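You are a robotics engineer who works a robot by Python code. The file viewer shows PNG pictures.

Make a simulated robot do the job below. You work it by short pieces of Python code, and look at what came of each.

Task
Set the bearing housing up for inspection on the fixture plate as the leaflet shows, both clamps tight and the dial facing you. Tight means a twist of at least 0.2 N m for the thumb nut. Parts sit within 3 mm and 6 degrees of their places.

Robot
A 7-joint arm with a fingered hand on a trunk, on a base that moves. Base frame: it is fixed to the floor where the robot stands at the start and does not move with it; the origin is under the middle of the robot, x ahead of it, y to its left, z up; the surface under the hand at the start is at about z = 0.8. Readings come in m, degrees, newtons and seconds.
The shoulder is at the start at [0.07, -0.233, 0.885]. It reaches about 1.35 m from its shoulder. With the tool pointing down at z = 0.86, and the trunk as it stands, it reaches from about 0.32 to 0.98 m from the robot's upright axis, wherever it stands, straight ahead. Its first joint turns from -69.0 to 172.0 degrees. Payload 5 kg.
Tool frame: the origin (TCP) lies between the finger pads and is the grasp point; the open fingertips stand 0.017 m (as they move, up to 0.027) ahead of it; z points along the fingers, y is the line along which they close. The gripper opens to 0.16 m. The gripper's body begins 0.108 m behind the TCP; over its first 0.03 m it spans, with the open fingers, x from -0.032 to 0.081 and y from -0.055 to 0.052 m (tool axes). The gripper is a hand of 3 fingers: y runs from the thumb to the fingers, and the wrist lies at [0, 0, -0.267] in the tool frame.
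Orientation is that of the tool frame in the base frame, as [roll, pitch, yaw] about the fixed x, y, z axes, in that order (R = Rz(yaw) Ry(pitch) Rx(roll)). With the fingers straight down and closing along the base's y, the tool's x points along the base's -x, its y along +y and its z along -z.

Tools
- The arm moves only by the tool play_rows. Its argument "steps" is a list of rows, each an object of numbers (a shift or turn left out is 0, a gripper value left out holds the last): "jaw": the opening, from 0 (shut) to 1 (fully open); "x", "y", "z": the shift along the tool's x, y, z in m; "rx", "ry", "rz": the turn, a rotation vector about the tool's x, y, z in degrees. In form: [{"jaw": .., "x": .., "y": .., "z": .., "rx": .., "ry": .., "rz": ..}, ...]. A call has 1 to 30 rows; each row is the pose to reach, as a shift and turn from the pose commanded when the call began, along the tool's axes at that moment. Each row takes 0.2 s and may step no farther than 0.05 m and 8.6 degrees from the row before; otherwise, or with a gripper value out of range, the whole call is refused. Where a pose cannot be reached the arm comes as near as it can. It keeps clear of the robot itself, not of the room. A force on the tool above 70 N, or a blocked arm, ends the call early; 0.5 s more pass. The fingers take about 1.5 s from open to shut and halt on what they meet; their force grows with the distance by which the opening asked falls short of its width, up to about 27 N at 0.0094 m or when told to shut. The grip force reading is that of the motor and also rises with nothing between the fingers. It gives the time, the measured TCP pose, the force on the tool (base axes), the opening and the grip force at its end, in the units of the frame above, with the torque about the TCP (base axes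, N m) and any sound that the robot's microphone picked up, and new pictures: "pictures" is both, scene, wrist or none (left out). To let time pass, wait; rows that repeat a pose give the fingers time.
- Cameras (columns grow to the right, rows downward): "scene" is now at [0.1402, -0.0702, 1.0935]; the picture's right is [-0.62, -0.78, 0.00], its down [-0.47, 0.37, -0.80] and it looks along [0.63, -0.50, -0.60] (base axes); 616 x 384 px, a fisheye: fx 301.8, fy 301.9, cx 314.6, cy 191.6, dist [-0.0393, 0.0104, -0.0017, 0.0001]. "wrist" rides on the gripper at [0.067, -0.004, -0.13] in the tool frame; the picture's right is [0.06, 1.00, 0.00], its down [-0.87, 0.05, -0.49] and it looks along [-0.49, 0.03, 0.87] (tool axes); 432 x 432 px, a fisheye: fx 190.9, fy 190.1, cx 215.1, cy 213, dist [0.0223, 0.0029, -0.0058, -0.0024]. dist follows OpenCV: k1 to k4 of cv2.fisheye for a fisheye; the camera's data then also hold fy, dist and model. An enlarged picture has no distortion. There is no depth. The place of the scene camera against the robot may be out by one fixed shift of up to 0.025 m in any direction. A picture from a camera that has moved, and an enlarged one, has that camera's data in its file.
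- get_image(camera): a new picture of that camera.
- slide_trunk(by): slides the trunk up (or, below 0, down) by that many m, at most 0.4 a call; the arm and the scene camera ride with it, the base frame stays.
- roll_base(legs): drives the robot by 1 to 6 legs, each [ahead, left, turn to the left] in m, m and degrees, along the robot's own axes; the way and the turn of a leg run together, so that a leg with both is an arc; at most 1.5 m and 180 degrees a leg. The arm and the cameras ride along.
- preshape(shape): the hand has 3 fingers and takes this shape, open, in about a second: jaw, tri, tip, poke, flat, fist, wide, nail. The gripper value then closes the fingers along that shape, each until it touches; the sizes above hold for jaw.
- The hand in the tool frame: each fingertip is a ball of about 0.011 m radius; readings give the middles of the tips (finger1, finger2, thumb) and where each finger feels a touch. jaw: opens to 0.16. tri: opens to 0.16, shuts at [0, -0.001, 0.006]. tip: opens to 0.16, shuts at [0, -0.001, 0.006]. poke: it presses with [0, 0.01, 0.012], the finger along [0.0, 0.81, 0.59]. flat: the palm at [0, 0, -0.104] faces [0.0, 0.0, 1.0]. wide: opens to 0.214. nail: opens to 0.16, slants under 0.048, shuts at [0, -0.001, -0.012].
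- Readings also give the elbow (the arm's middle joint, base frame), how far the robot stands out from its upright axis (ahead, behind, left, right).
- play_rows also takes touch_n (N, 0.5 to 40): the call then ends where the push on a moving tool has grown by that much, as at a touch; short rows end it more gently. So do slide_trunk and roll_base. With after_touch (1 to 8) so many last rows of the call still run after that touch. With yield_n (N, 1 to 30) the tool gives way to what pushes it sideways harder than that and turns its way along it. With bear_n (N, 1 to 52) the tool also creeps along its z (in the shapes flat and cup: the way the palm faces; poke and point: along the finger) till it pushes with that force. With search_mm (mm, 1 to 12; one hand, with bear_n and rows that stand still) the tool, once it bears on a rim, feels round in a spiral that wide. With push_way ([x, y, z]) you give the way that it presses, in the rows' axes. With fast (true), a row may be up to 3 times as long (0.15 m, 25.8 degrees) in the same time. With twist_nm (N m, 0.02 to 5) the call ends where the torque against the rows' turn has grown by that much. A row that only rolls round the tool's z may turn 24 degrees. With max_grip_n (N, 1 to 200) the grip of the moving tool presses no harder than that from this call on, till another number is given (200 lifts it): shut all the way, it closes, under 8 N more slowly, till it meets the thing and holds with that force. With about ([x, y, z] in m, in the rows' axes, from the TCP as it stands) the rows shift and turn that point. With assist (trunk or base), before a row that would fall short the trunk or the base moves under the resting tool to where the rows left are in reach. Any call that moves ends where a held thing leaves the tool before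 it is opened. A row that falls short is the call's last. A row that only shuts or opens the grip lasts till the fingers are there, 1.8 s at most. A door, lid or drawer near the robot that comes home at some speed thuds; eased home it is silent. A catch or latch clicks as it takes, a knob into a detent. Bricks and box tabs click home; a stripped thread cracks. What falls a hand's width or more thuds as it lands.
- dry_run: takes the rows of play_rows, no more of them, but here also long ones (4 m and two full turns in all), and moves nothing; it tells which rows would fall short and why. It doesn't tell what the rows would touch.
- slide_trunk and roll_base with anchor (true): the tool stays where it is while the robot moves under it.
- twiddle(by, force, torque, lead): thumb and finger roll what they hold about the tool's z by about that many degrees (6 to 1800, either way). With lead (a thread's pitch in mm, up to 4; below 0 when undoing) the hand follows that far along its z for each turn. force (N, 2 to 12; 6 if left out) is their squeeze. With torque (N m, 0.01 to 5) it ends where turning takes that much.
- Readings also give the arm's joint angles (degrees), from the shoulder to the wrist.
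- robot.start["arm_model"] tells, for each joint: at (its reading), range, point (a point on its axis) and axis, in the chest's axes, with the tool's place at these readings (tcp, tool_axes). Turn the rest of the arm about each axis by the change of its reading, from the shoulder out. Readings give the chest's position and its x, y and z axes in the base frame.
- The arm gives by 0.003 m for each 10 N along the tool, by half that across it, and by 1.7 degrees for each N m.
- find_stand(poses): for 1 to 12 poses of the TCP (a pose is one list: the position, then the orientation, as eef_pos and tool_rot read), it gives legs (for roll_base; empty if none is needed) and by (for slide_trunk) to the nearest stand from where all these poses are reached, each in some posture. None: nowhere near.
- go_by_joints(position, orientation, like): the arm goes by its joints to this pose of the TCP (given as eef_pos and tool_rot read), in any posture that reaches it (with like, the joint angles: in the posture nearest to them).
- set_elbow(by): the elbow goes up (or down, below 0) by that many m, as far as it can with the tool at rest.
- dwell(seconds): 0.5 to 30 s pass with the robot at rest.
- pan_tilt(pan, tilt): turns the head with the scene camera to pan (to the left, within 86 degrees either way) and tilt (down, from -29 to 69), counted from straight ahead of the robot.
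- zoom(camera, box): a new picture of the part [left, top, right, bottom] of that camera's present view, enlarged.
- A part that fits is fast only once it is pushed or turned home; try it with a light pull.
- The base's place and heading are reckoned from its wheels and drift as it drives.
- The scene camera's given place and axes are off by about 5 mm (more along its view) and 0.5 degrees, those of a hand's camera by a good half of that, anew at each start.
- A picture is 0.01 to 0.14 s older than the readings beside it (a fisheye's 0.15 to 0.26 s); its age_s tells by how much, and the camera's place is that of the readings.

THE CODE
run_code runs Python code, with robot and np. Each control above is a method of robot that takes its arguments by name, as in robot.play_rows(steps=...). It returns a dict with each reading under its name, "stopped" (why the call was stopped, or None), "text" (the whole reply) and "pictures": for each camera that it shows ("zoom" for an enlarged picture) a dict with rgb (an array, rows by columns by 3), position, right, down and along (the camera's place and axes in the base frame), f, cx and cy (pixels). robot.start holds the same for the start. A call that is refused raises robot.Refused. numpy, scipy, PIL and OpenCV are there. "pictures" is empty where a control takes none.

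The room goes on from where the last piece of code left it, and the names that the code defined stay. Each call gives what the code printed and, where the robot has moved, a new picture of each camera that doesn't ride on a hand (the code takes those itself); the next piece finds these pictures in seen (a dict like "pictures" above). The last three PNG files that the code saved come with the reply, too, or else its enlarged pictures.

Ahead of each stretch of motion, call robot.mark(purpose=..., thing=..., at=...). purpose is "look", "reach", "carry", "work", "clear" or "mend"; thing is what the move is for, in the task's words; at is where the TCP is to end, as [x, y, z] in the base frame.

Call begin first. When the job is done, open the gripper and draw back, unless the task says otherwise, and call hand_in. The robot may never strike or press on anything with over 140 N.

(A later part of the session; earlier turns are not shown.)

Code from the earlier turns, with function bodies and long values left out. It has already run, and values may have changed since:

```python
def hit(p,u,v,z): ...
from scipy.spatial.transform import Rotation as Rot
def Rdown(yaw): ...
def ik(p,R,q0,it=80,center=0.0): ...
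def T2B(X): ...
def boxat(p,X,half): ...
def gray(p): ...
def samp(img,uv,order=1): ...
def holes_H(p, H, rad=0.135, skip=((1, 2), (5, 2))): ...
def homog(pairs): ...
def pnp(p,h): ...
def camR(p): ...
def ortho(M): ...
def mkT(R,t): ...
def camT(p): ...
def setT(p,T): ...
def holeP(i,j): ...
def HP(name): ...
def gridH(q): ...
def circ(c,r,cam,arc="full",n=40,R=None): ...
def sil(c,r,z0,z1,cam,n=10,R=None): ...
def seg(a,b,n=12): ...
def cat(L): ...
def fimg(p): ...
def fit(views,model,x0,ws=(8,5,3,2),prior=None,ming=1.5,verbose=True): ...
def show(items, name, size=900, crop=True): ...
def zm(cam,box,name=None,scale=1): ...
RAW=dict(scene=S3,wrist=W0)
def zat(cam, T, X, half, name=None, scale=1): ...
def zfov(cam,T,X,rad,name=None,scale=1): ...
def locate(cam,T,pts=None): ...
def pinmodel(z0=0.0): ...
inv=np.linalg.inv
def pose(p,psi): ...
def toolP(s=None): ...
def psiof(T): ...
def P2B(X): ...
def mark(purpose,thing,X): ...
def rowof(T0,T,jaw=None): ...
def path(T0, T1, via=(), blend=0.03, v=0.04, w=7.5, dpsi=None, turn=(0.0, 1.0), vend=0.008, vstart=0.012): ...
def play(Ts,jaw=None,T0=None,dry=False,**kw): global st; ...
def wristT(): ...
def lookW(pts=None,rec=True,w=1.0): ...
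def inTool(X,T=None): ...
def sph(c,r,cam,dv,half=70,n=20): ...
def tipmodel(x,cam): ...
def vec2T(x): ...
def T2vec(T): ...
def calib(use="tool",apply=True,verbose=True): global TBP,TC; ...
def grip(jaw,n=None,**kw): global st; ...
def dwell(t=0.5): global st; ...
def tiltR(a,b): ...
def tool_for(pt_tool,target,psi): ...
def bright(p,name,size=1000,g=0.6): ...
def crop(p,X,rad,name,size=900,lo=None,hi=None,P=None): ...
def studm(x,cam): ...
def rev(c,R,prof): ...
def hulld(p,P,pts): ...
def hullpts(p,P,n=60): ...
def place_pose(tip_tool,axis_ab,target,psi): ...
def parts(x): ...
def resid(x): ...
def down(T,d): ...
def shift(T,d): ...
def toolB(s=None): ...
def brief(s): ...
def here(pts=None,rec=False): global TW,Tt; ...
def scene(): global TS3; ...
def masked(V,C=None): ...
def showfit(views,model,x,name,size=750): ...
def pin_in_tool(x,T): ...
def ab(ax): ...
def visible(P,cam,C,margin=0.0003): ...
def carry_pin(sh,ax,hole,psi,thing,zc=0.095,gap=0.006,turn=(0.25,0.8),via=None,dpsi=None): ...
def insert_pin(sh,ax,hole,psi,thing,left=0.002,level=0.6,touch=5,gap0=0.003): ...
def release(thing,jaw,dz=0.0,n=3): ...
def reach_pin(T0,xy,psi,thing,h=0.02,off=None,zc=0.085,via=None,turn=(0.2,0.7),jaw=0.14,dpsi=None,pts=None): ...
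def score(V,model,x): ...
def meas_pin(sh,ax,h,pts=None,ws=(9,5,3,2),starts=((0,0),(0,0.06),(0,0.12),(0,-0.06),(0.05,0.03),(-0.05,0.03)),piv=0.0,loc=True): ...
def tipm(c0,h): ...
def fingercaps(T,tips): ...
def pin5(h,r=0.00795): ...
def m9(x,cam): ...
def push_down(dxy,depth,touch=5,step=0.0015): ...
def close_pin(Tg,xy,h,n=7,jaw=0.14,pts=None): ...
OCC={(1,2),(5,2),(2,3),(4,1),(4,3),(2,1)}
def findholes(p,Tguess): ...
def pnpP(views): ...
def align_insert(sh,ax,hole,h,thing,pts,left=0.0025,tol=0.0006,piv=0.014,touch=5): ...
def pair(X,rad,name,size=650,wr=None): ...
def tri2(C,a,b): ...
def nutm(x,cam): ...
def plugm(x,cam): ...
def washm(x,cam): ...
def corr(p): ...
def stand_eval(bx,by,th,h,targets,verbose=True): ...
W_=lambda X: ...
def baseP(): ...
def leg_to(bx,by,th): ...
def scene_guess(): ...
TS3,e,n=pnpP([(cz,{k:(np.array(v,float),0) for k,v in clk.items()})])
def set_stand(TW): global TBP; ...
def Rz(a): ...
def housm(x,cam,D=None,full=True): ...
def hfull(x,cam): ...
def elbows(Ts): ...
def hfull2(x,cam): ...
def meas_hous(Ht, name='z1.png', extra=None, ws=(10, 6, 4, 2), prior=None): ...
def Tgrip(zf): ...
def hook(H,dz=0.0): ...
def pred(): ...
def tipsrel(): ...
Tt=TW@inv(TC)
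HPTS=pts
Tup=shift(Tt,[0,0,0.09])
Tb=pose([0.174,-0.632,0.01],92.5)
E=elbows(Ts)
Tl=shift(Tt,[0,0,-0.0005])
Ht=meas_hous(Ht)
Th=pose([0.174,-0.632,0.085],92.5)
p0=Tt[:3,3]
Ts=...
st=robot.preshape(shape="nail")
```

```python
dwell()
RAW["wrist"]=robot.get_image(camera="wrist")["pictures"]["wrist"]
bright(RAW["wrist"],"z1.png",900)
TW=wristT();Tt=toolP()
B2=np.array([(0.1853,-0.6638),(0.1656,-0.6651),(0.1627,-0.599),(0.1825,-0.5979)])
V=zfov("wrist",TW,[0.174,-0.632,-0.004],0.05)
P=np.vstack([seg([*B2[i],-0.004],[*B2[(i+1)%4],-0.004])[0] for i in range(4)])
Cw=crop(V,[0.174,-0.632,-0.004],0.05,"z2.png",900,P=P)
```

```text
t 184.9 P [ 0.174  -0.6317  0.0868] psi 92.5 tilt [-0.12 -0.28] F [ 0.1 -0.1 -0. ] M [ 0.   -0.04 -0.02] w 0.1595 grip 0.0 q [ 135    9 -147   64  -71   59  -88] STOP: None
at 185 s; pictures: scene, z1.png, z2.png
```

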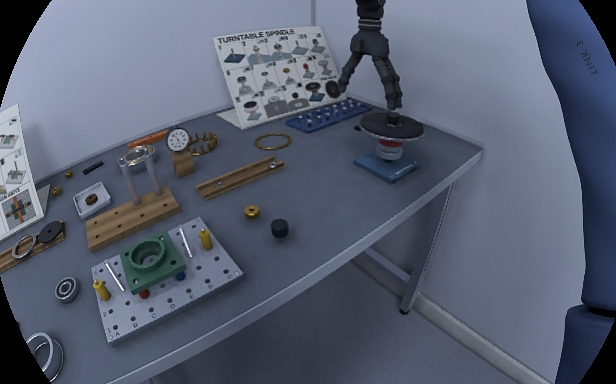

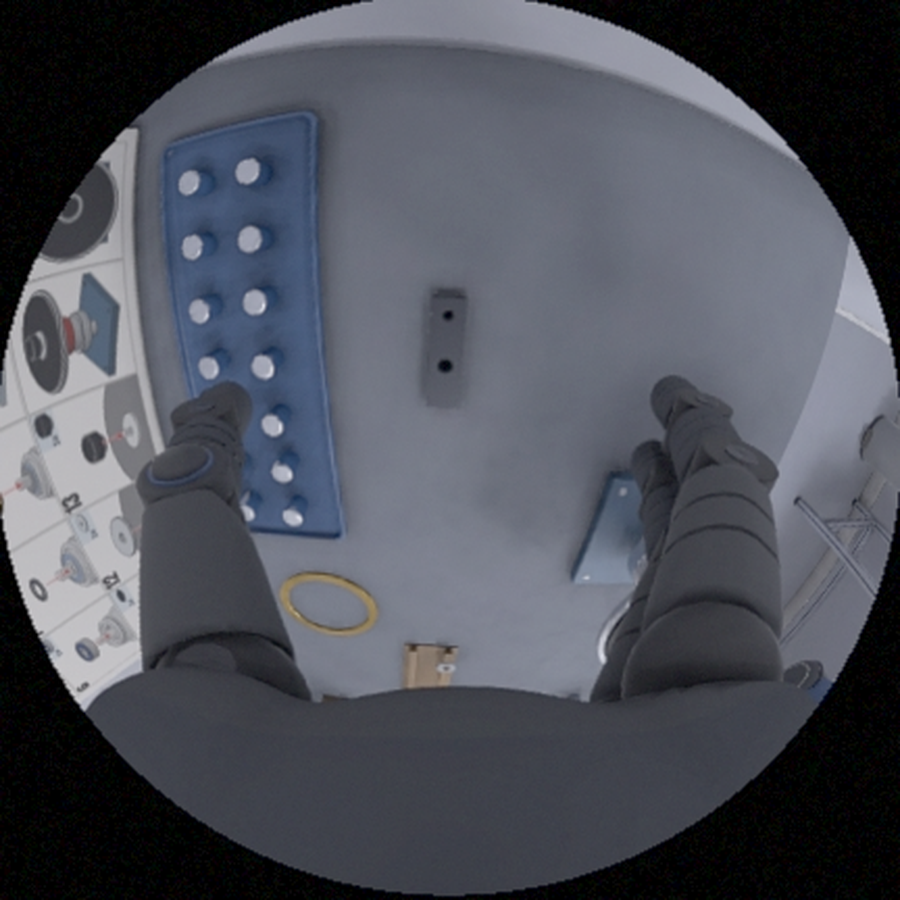

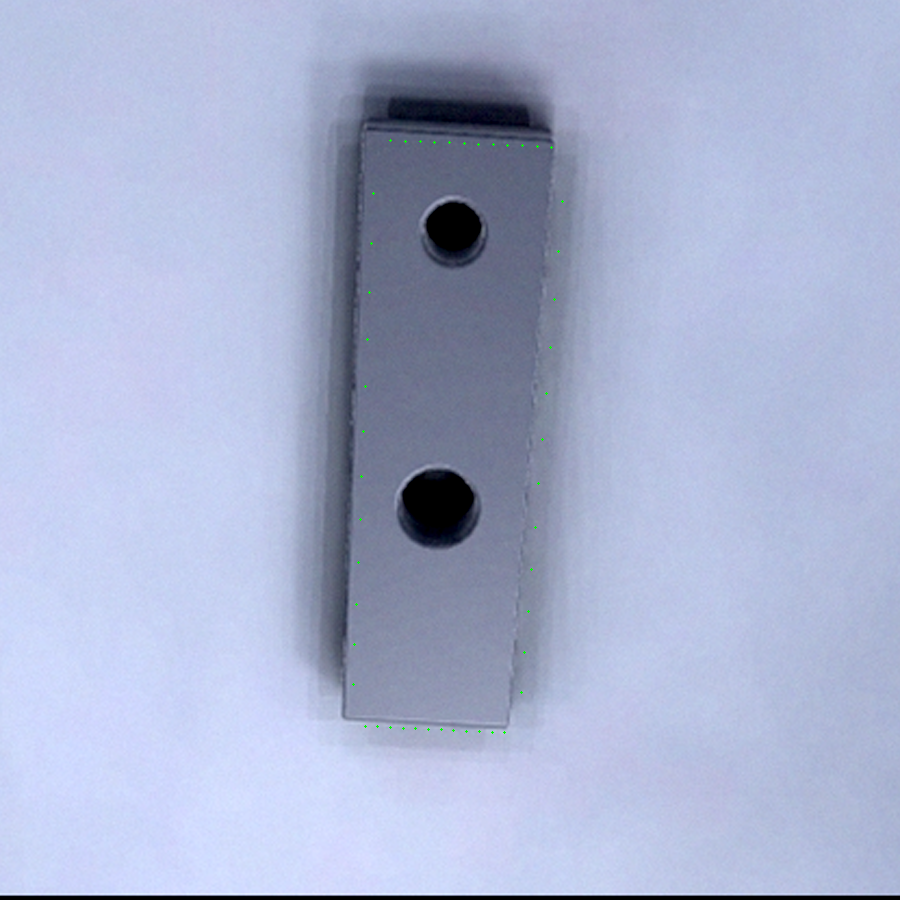

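```python
BD=dict(w=0.0098,a=0.0398,b=0.0258,rb=0.0047,rs=0.0036)
def barm(x,cam,D=None):
    D=D or BD;R=tiltR(x[4],x[5])@Rz(x[3]);c=np.array(x[:3]);W_=lambda v:c+R@np.array(v,float)
    w,a,b=D["w"],D["a"],D["b"];cs=[(a,w),(-b,w),(-b,-w),(a,-w)]
    L=[seg(W_([*cs[i],0]),W_([*cs[(i+1)%4],0]),n=(30,10)[i%2]) for i in range(4)]
    L+=[circ(c,D["rb"],cam,"full",n=30,R=R),circ(W_([0.03,0,0]),D["rs"],cam,"full",n=30,R=R)]
    return L
cb=hit(Cw,439,507,-0.004);cs_=hit(Cw,454,232,-0.004);print(cb,cs_,np.linalg.norm(cb-cs_))
for u,v in [(363,130),(552,137),(508,727),(343,718)]: print(hit(Cw,u,v,-0.004))
yaw=np.arctan2(*(cs_-cb)[1::-1])
def m(x,cam): return barm(np.r_[x[:4],0,0],cam,dict(w=x[4],a=x[5],b=x[6],rb=x[7],rs=x[8]))
x=fit([V],m,np.r_[cb,yaw,0.0098,0.0398,0.0258,0.0047,0.0036],ws=(5,3,2));showfit([V],m,x,"z1.png",900);print(np.degrees(x[3]),x[4:]*1000)
```

```text
[ 0.1748 -0.6257 -0.004 ] [ 0.1763 -0.6555 -0.004 ] 0.029888410041657907
[ 0.1866 -0.6646 -0.004 ]
[ 0.1672 -0.6659 -0.004 ]
[ 0.1639 -0.5996 -0.004 ]
[ 0.1835 -0.5987 -0.004 ]
  fit inl 0.85 med 0.24 [ 0.1749 -0.6248 -0.0057 -1.5246  0.0098  0.04    0.0262  0.0046  0.0034]
-87.35140937072649 [ 9.7987 39.9571 26.2094  4.6219  3.3793]
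at 185 s; pictures: z1.png
```

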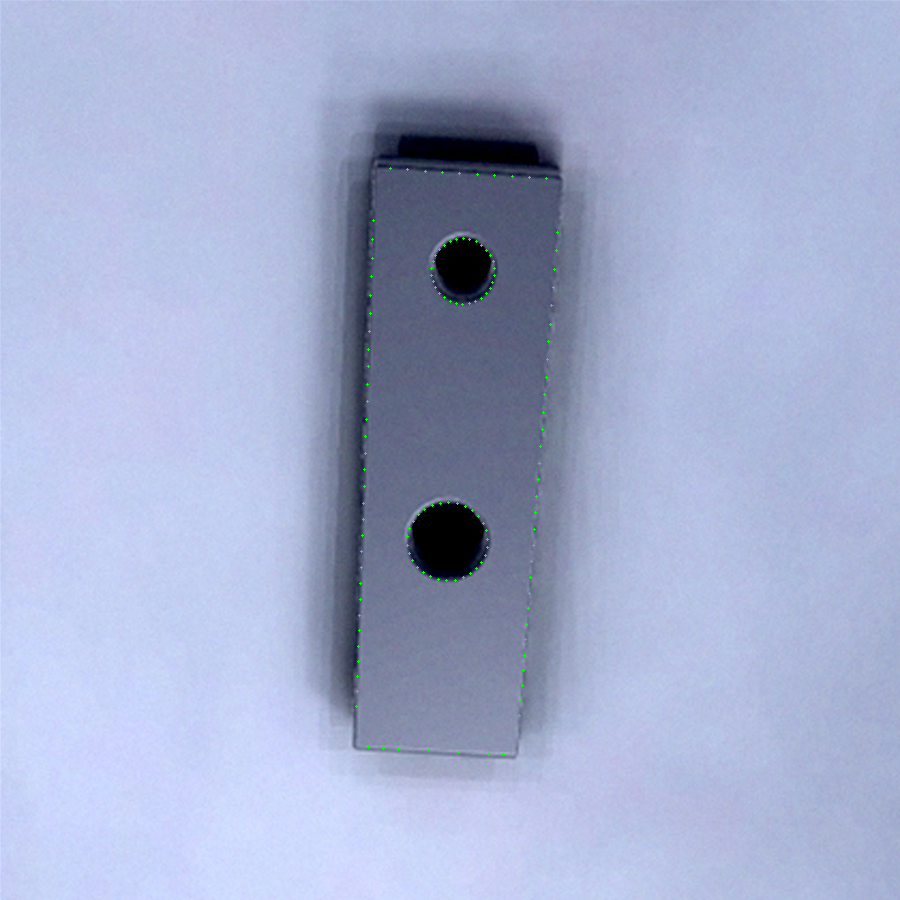

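```python
xb=np.r_[x[:4],0,0]
com=xb[:3]+0.007*np.array([np.cos(xb[3]),np.sin(xb[3]),0]);psib=np.degrees(xb[3])+180
T1=pose([com[0],com[1],0.024],psib)
Ts=path(Tt,T1,v=0.012,vstart=0.008,vend=0.004);print(len(Ts))
play(Ts,0.19,T0=Tt);dwell();print(st["fingertips"])
RAW["wrist"]=robot.get_image(camera="wrist")["pictures"]["wrist"];TW=wristT();Tt=toolP()
V=zfov("wrist",TW,com,0.06);crop(V,com,0.06,"z1.png",1000,P=cat(barm(xb,V["position"]))[0])
V2=zfov("scene",TS3,com+[0,0,0.03],0.08);crop(V2,com+[0,0,0.03],0.08,"z2.png",900)
```

```text
6
t 186.6 P [ 0.1763 -0.6318  0.0237] psi 92.7 tilt [-0.09  0.03] F [ 0.3  0.7 -0.6] M [ 0.   -0.02  0.01] w 0.0687 grip 0.1 q [ 132   12 -143   68  -68   52  -83] STOP: None
t 187.8 P [ 0.1762 -0.6317  0.0236] psi 92.7 tilt [-0.09  0.04] F [-0.1 -0.1  0.1] M [ 0.   -0.02  0.01] w 0.031 grip 0.0 q [ 132   12 -143   68  -68   52  -83] STOP: None
[[0.0151, 0.0264, -0.0119], [-0.0148, 0.0253, -0.0119], [0.0004, -0.0272, -0.0131]]
at 188 s; pictures: scene, z1.png, z2.png
```

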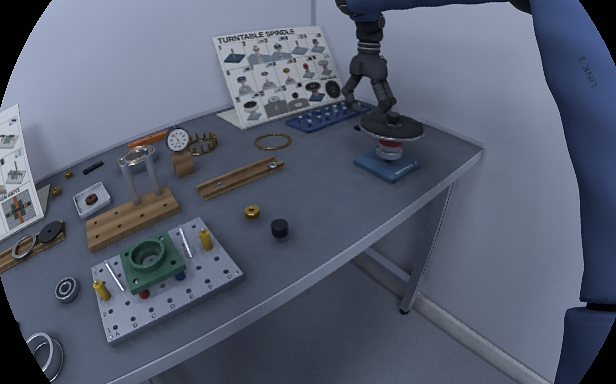

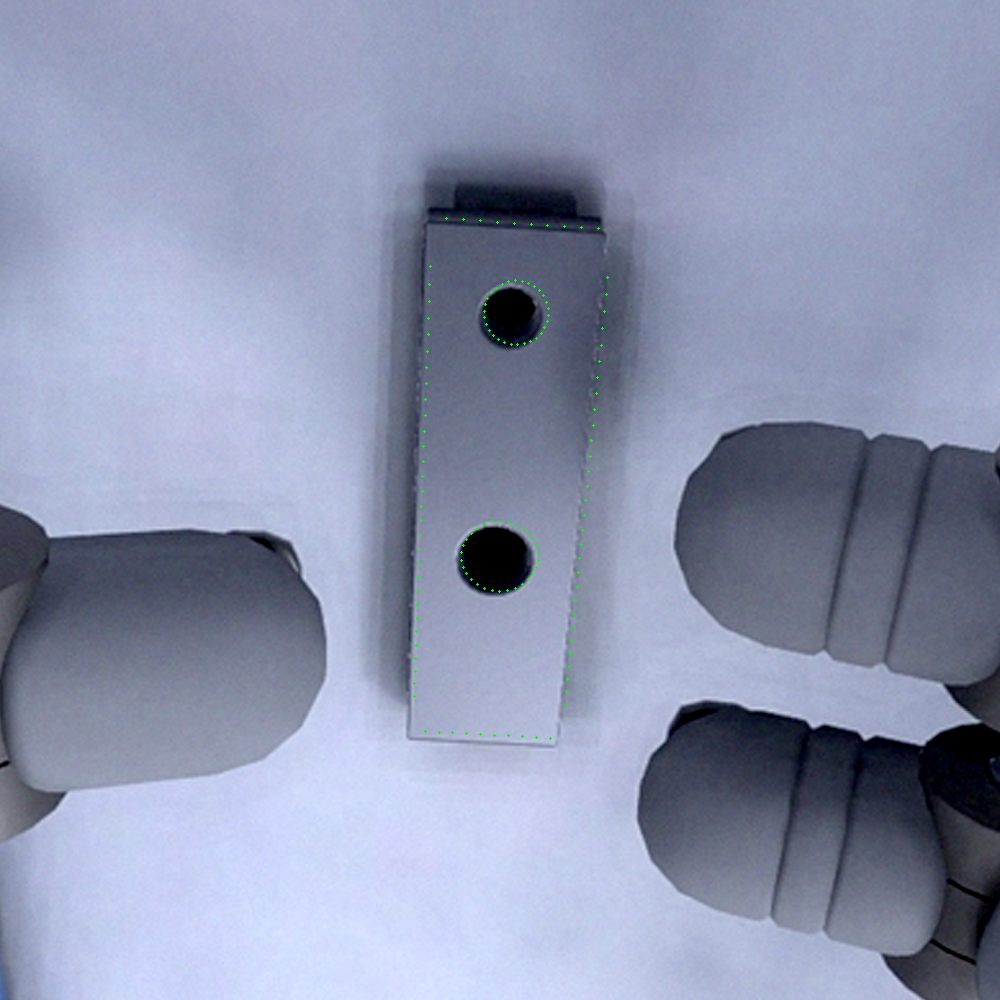

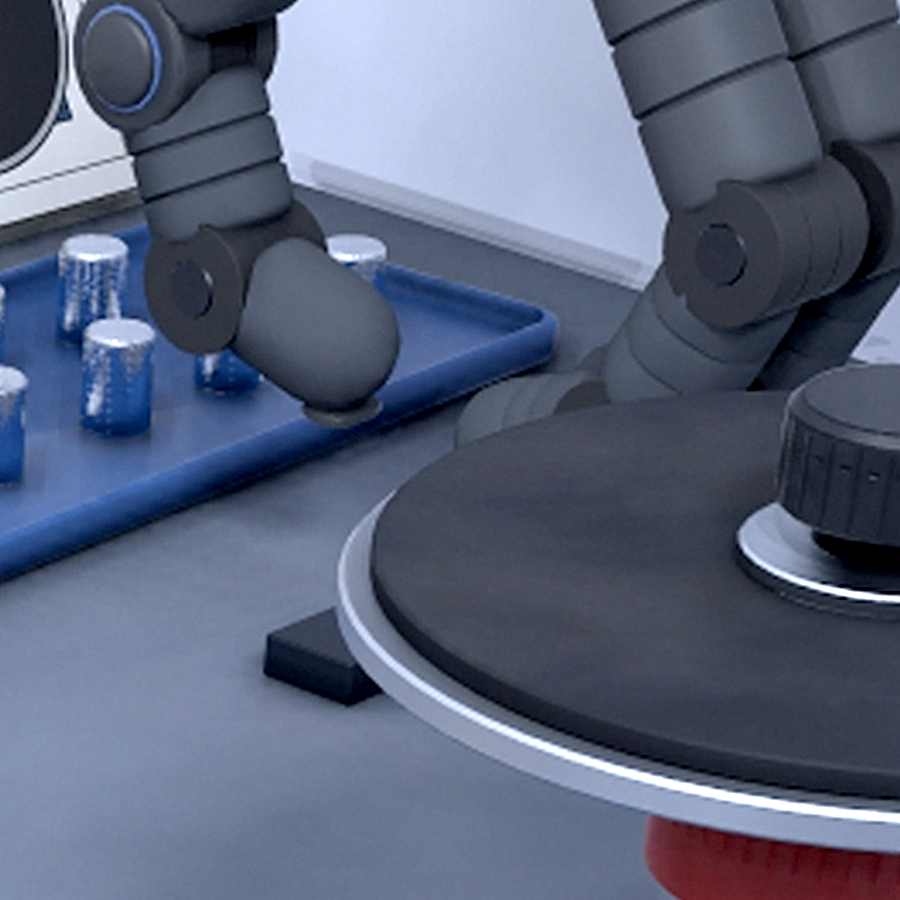

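```python
BD.update(a=0.0399,b=0.026,rb=0.0046,rs=0.0035)
m=lambda x,cam:barm(np.r_[x[:4],0,0],cam)
x=fit([V],m,xb[:4],ws=(7,4,2));xb=np.r_[x,0,0]
com=xb[:3]+0.007*np.array([np.cos(xb[3]),np.sin(xb[3]),0]);psib=np.degrees(xb[3])+180;print(com,psib)
Tg=tool_for([0,-0.0007,0],[com[0],com[1],-0.008],psib)
Ts=path(Tt,Tg,v=0.008,vstart=0.006,vend=0.003);print(len(Ts))
play(Ts,T0=Tt)
Ts=[shift(Tg,[0,0,-0.001*k]) for k in range(1,10)]
play(Ts,T0=Tg,touch_n=3);dwell();print(st["fingertips"])
RAW["wrist"]=robot.get_image(camera="wrist")["pictures"]["wrist"];TW=wristT();Tt=toolP()
V=zfov("wrist",TW,com,0.06);crop(V,com,0.05,"z1.png",1000,P=cat(barm(xb,V["position"]))[0])
```

```text
fit inl 0.95 med 0.18 [ 0.1755 -0.624  -0.006  -1.5262]
[ 0.1758 -0.631  -0.006 ] 92.55280364208274
5
t 189.2 P [ 0.1752 -0.6321 -0.0077] psi 92.5 tilt [-0.11 -0.03] F [-0.   0.7  0.1] M [ 0.01 -0.    0.04] w 0.031 grip 0.0 q [ 129   15 -138   70  -70   47  -83] STOP: None
t 191.5 P [ 0.1725 -0.6302 -0.0138] psi 92.5 tilt [-0.18  0.03] F [-0.   0.4  1.6] M [ 0.02 -0.04  0.05] w 0.0309 grip 0.0 q [ 129   15 -138   70  -70   47  -82] STOP: stopped in row 9: the force on the tool changed by as much as was asked; the commanded pose now lies on the row's line, as far along as the tool got
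    ['touch: [-, -, [0.0002, -0.0285, -0.0007]]']
t 192.0 P [ 0.1726 -0.6303 -0.0139] psi 92.5 tilt [-0.16  0.03] F [0.3 0.3 0.8] M [ 0.02 -0.02 -0.02] w 0.0308 grip 0.1 q [ 129   15 -138   70  -70   46  -82] STOP: None
    ['touch: [-, -, [0.0001, -0.0262, -0.0027]]']
[[0.0151, 0.0264, -0.0119], [-0.0148, 0.0253, -0.0119], [0.0, -0.0268, -0.0131]]
at 192 s; pictures: scene, z1.png
```

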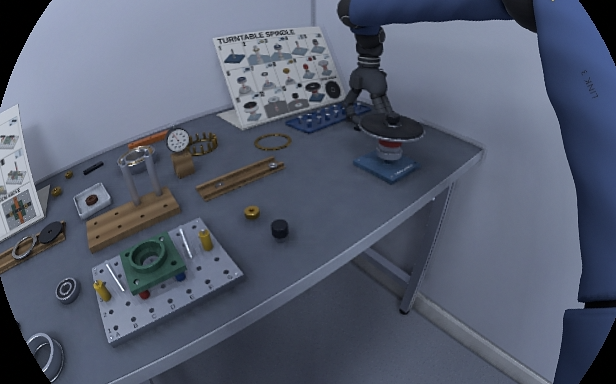

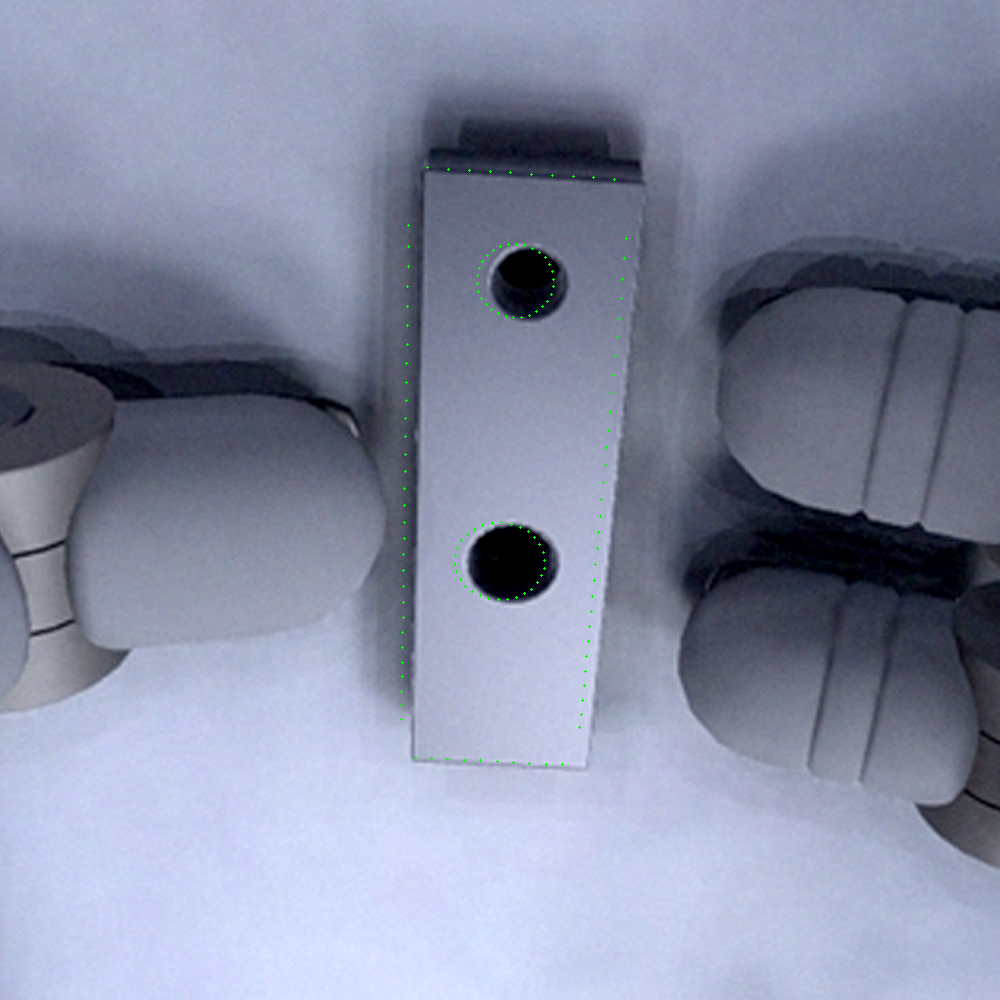

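```python
st=robot.play_rows(steps=[dict(jaw=0)],max_grip_n=6,bear_n=3);brief(st);print(st["fingertips"])
dwell();print(st["fingertips"])
RAW["wrist"]=robot.get_image(camera="wrist")["pictures"]["wrist"];TW=wristT();Tt=toolP()
V=zfov("wrist",TW,com,0.06);crop(V,com,0.05,"z1.png",1000,P=cat(barm(xb,V["position"]))[0])
```

```text
t 193.3 P [ 0.1724 -0.6303 -0.014 ] psi 92.5 tilt [-0.28  0.05] F [-1.1 -0.2  5. ] M [0.04 0.03 0.03] w 0.0158 grip 6.0 q [ 129   15 -138   70  -70   47  -82] STOP: None
    ['touch: [[0.0153, 0.0159, -0.0005], [-0.0145, 0.0117, -0.0041], [-0.0003, -0.0202, -0.0047]]']
[[0.016, 0.0167, -0.0122], [-0.0159, 0.0137, -0.0117], [0.0006, -0.0251, -0.0125]]
t 193.8 P [ 0.1738 -0.6297 -0.0134] psi 92.6 tilt [-0.05 -0.05] F [ 0.4 -0.   4.3] M [ 0.02 -0.01 -0.03] w 0.0136 grip 5.6 q [ 129   15 -138   70  -70   47  -82] STOP: None
    ['touch: [[0.0152, 0.0079, -0.0068], [-0.0149, 0.008, -0.0086], [-0.0001, -0.0149, -0.0086]]']
[[0.0141, 0.0145, -0.0121], [-0.0159, 0.0137, -0.0117], [-0.0001, -0.0233, -0.0131]]
at 194 s; pictures: scene, z1.png
```

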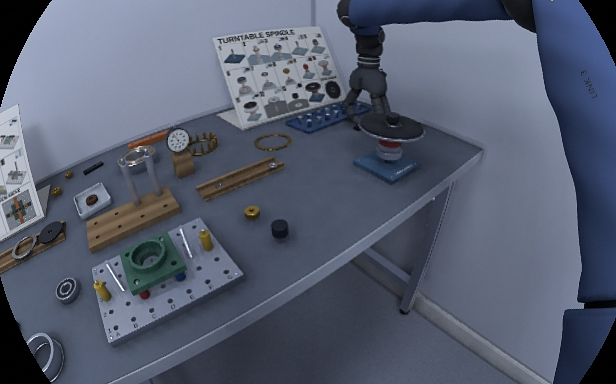

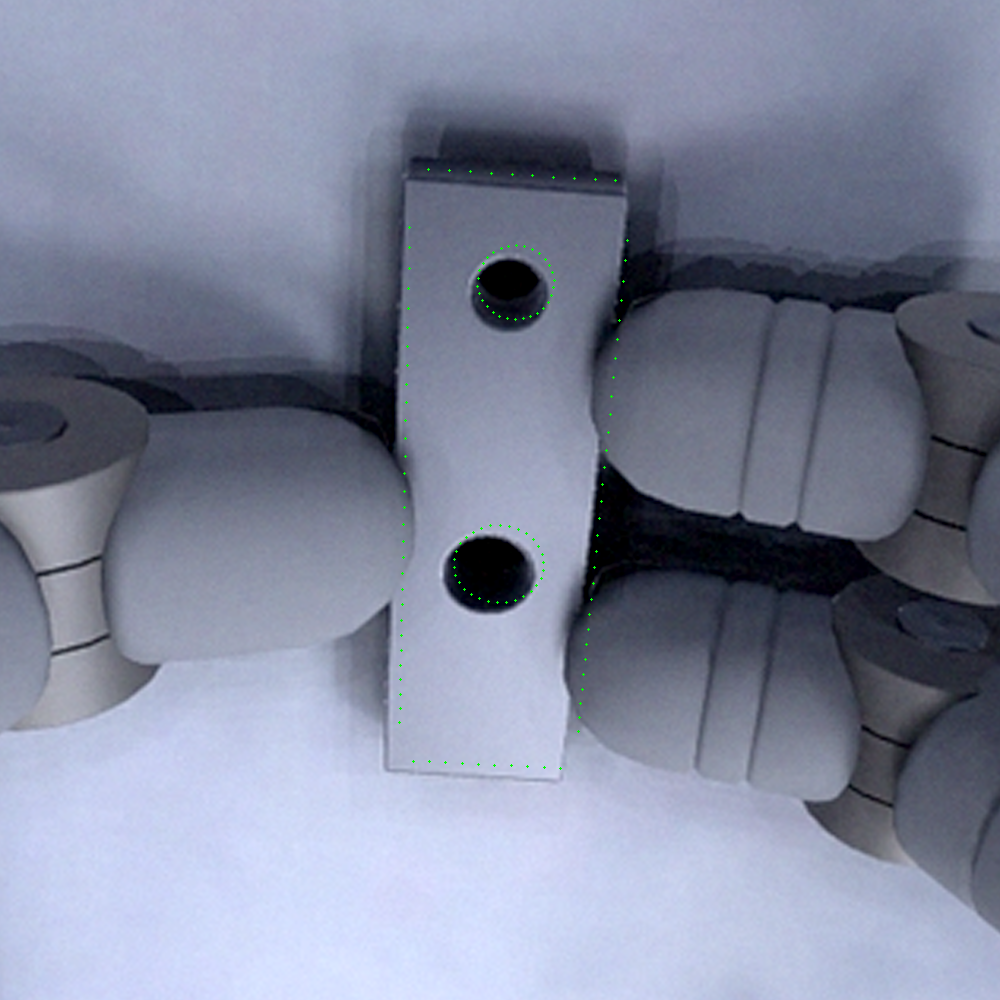

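```python
mark("carry","clamp bar",[0,-0.067,0.03])
Ts=[shift(Tt,[0,0,z]) for z in (0.004,0.011,0.019,0.027)]
play(Ts,T0=Tt);dwell();print(st["fingertips"])
RAW["wrist"]=robot.get_image(camera="wrist")["pictures"]["wrist"];TW=wristT();Tt=toolP()
def fingercaps_nail(T,tips):
    tips=np.array(tips,float);C=[]
    for k in range(3):
        t=tips[k]
        if k<2: a=t+[0,0.025,-0.006];b=a+[0,0.018,-0.035];r0=0.0112
        else: a=t+[0,-0.022,-0.012];b=a+[0,-0.012,-0.035];r0=0.012
        for u,v,r in ((t,a,r0),(a,b,0.0135)): C.append(((T@np.r_[u,1])[:3],(T@np.r_[v,1])[:3],r))
    return C
def meas_bar(Bt,name="z1.png",extra=None,ws=(10,6,4,2),prior=None):
    H=Tt@Bt;u=H[:3,2];a_=ab(u);yaw=Rot.from_matrix(tiltR(*a_).T@H[:3,:3]).as_rotvec()[2]
    V=[zfov("wrist",TW,H[:3,3]+H[:3,0]*0.007,0.042)]+(extra or [])
    masked(V,fingercaps_nail(Tt,st["fingertips"]))
    x=fit(V,barm,np.r_[H[:3,3],yaw,a_],ws=ws,prior=prior);showfit(V,barm,x,name,800)
    H=mkT(tiltR(x[4],x[5])@Rz(x[3]),x[:3]);Bt=inv(Tt)@H
    print("bar in P",x[:3],"small hole",(H@[0.03,0,0,1])[:3],"yaw %.2f"%np.degrees(x[3]),"tilt",np.degrees(x[4:6]).round(2),"in tool",Bt[:3,3],Bt[:3,0],Bt[:3,2]);return Bt
Bt=mkT(np.diag([1,-1,-1.]),[-0.0075,-0.004,-0.0085])
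Bt=meas_bar(Bt,ws=(16,10,6,4,2))
```

```text
t 195.1 P [ 0.174  -0.6313  0.0117] psi 92.5 tilt [-0.16  0.11] F [-0.7 -0.5 -1.1] M [ 0.01 -0.01 -0.02] w 0.0089 grip 6.7 q [ 130   14 -139   68  -71   49  -84] STOP: None
    ['touch: [[0.0155, 0.0064, -0.0023], [-0.015, 0.0055, -0.0014], [0.0003, -0.014, -0.0004]]']
t 195.6 P [ 0.1739 -0.6313  0.0116] psi 92.5 tilt [-0.19  0.09] F [-0.1  0.9 -0.9] M [0.01 0.01 0.01] w 0.0089 grip 6.5 q [ 130   14 -139   68  -71   49  -84] STOP: None
    ['touch: [[0.0153, 0.0054, -0.0024], [-0.0146, 0.0058, -0.0027], [-0.0004, -0.0135, -0.0017]]']
[[0.0152, 0.0132, -0.0116], [-0.0149, 0.0127, -0.0109], [-0.0005, -0.0224, -0.012]]
  fit inl 0.72 med 0.29 [ 0.1764 -0.6241  0.0131 -1.5297  0.0285 -0.0293]
bar in P [ 0.1764 -0.6241  0.0131] small hole [ 0.1776 -0.6541  0.0122] yaw -87.65 tilt [ 1.63 -1.68] in tool [-0.0071 -0.0028 -0.0015] [0.9996 0.0029 0.0286] [ 0.0287 -0.024  -0.9993]
at 196 s; pictures: scene, z1.png
```

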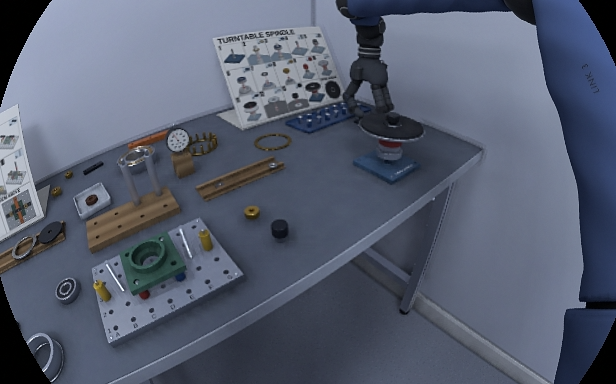

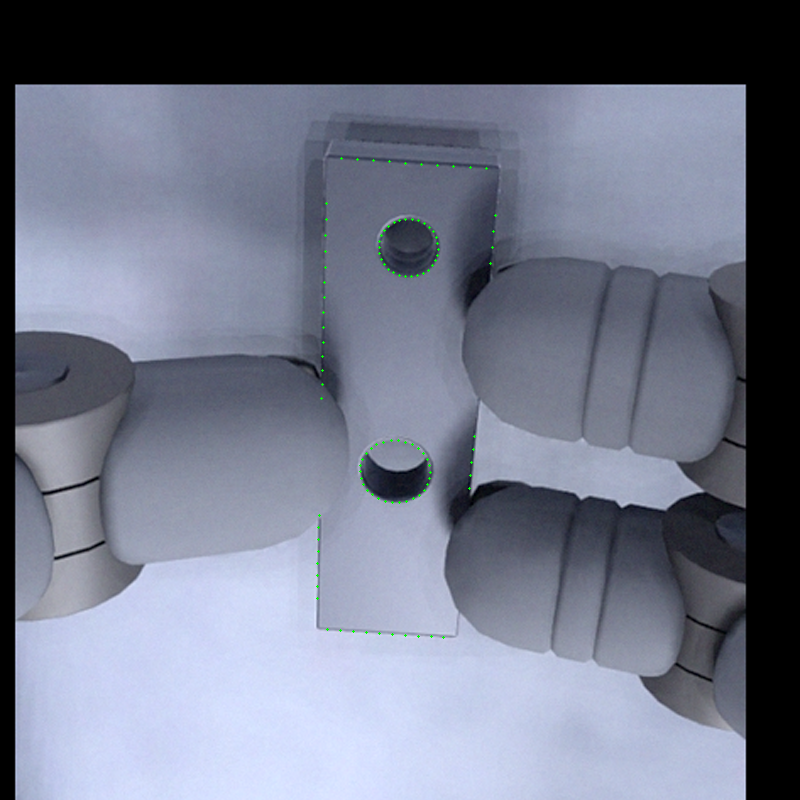

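```python
dwell(1.5);print(st["fingertips"])
RAW["wrist"]=robot.get_image(camera="wrist")["pictures"]["wrist"];TW=wristT();Tt=toolP()
Bt=meas_bar(Bt,ws=(6,4,2))
V2=zfov("scene",TS3,com+[0,0,0.02],0.05);crop(V2,com+[0,0,0.02],0.05,"z2.png",900)
```

```text
t 197.1 P [ 0.1739 -0.6313  0.0115] psi 92.5 tilt [-0.19  0.1 ] F [ 0.   0.1 -0.6] M [-0.04 -0.03  0.03] w 0.0089 grip 6.2 q [ 130   14 -139   68  -71   49  -84] STOP: None
    ['touch: [[0.0149, 0.0066, -0.0025], [-0.0147, 0.0062, -0.0019], [-0.0005, -0.0142, -0.0011]]']
[[0.0152, 0.0132, -0.0116], [-0.0149, 0.0127, -0.0109], [-0.0005, -0.0224, -0.012]]
  fit inl 0.74 med 0.31 [ 0.1764 -0.6241  0.0129 -1.5297  0.0244 -0.0291]
bar in P [ 0.1764 -0.6241  0.0129] small hole [ 0.1777 -0.6541  0.012 ] yaw -87.65 tilt [ 1.4  -1.67] in tool [-0.0071 -0.0028 -0.0015] [0.9996 0.003  0.0282] [ 0.0283 -0.0199 -0.9994]
at 197 s; pictures: scene, z1.png, z2.png
```

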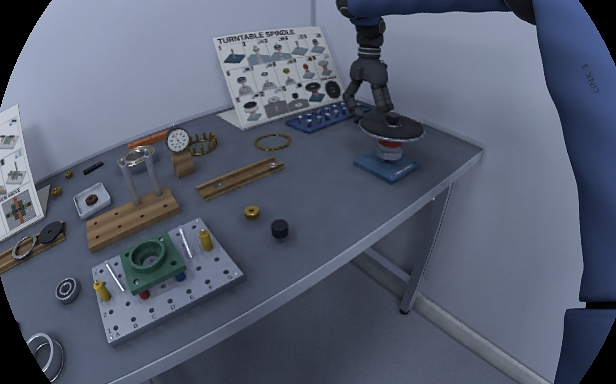

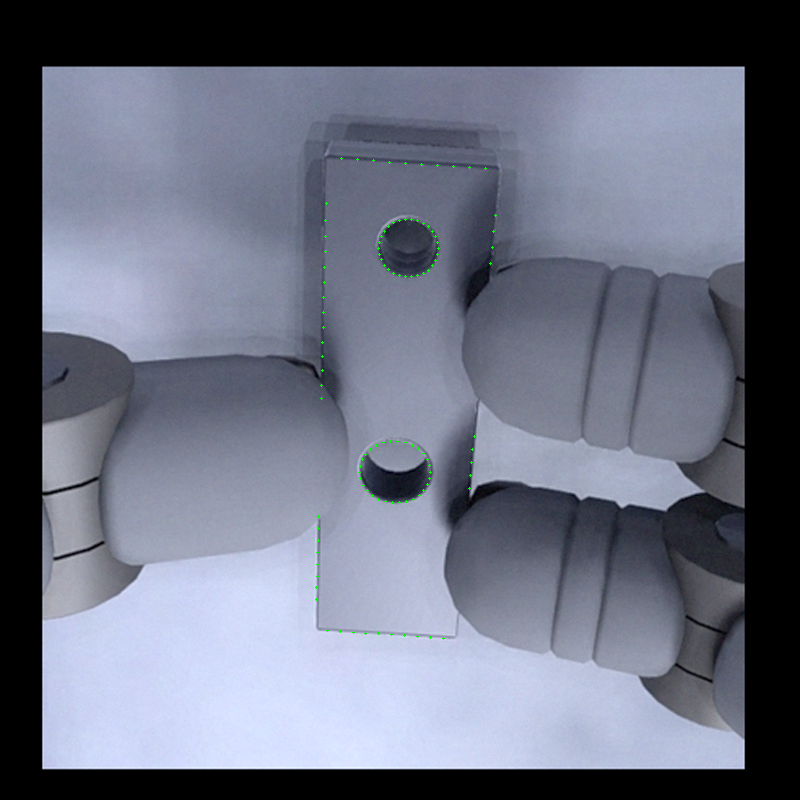

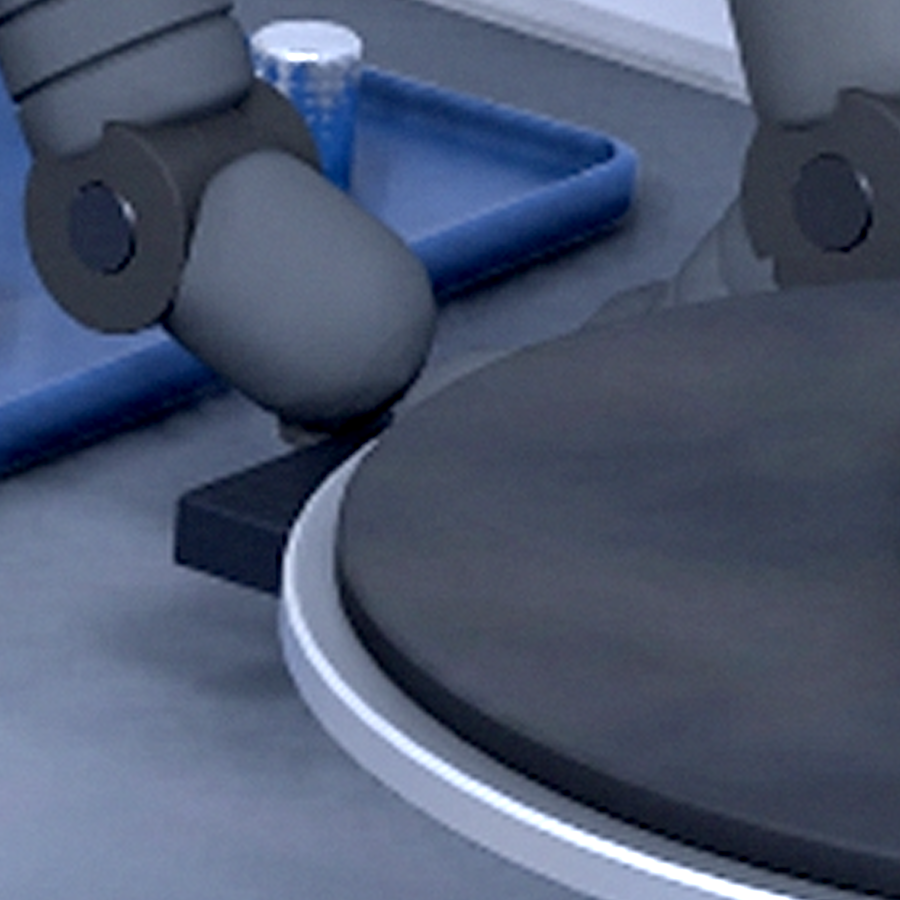

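```python
def bar_goal(z,side=-1): return mkT(Rz(side*np.pi/2),[0,side*0.06,z])@inv(Bt)
Tg=bar_goal(0.072);print(Tg[:3,3],psiof(Tg))
mark("carry","clamp bar",bar_goal(0.038)[:3,3])
p0=Tt[:3,3]
Ts=path(Tt,Tg,via=[[p0[0],p0[1],0.06],[0.174,-0.40,0.075],[Tg[0,3],Tg[1,3]-0.01,0.088]],blend=0.06,v=0.028,vstart=0.006,vend=0.003)
print(len(Ts));play(Ts,T0=Tt);dwell();print(st["fingertips"])
BPTS=[([0,-0.09,0],0.07),([-0.06,-0.045,0],0.045),([0.06,-0.045,0],0.045),([0,0.06,0],0.09)]
OCC|={(i,j) for i in (2,3,4) for j in (1,2,3)}
RAW["wrist"]=robot.get_image(camera="wrist")["pictures"]["wrist"]
here(BPTS,True);Bt=meas_bar(Bt)
```

```text
[-0.0028 -0.0671  0.0707] 90.14020191896786
26
t 202.6 P [-0.0003 -0.0678  0.0705] psi 90.4 tilt [ 1.2  -1.43] F [ 0.4 -0.8 -0.8] M [-0.02  0.04  0.01] w 0.0088 grip 6.1 q [142  10 -96 119 -66  44 -11] STOP: None
    ['touch: [[0.0145, 0.0064, -0.0026], [-0.0158, 0.0063, -0.0026], [0.0009, -0.0143, -0.0008]]']
t 203.1 P [-0.0003 -0.0679  0.0707] psi 90.4 tilt [ 1.22 -1.38] F [-0.3  0.3 -0.8] M [0.   0.01 0.02] w 0.0088 grip 6.0 q [142  10 -96 119 -66  44 -11] STOP: None
    ['touch: [[0.0133, 0.0059, -0.002], [-0.0157, 0.006, -0.0021], [0.0007, -0.0141, -0.0012]]']
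[[0.0152, 0.0132, -0.0116], [-0.0149, 0.0127, -0.0109], [0.0001, -0.0212, -0.0128]]
wrist located: rms mm 0.016 n 15
   tool (camera) [-0.0017 -0.0676  0.071 ] psi 90.41 tilt [ 1.26 -1.39] minus reading mm [-1.4  0.3  0.3]
  fit inl 0.57 med 0.39 [ 0.0008 -0.0612  0.0736 -1.56   -0.0305  0.0183]
bar in P [ 0.0008 -0.0612  0.0736] small hole [ 0.0011 -0.0912  0.0741] yaw -89.38 tilt [-1.75  1.05] in tool [-0.0063 -0.0026 -0.0027] [ 1.     -0.0032  0.0059] [ 0.006   0.0086 -0.9999]
at 203 s; pictures: scene, z1.png
```

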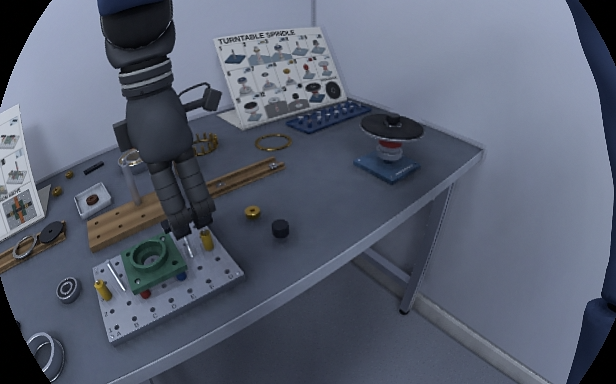

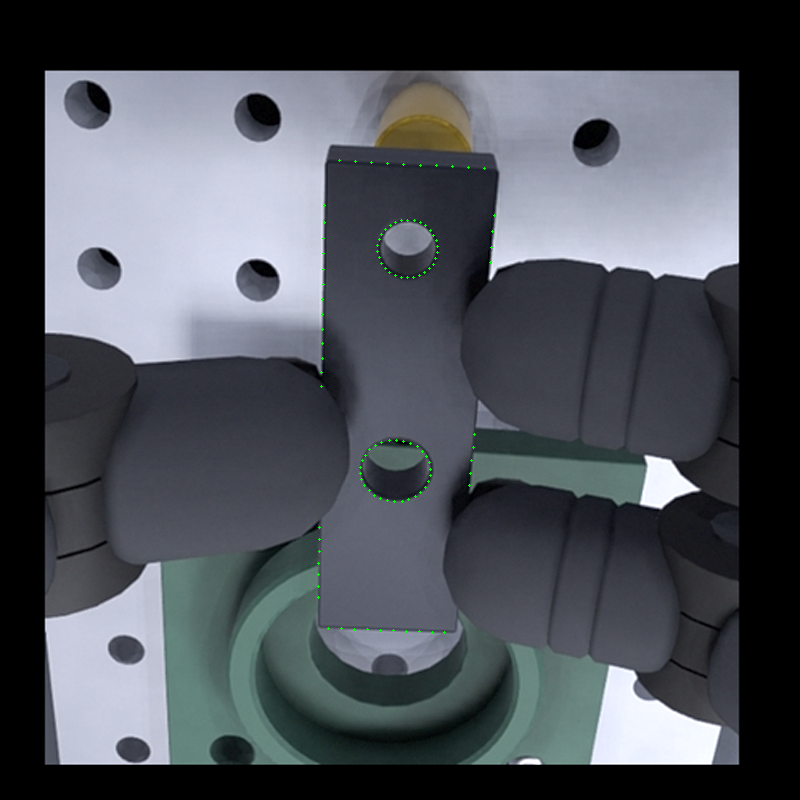

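```python
RAW["scene"]=robot.get_image(camera="scene")["pictures"]["scene"]
scene()
H=Tt@Bt
Vs=zfov("scene",TS3,H[:3,3]+[0,-0.007,-0.01],0.045)
xx=np.r_[H[:3,3],-1.56,-0.0305,0.0183]
P=cat(barm(xx,Vs["position"]))[0];P2=P-[0,0,0.008]
Cs=crop(Vs,H[:3,3]+[0,-0.007,-0.01],0.045,"z1.png",1100,P=np.vstack([P,P2[:80]]))
crop(Vs,H[:3,3]+[0,-0.007,-0.01],0.045,"z2.png",1100,hi=120);
```

```text
scene located: rms mm 0.033 n 22
at 203 s; pictures: z1.png, z2.png
```

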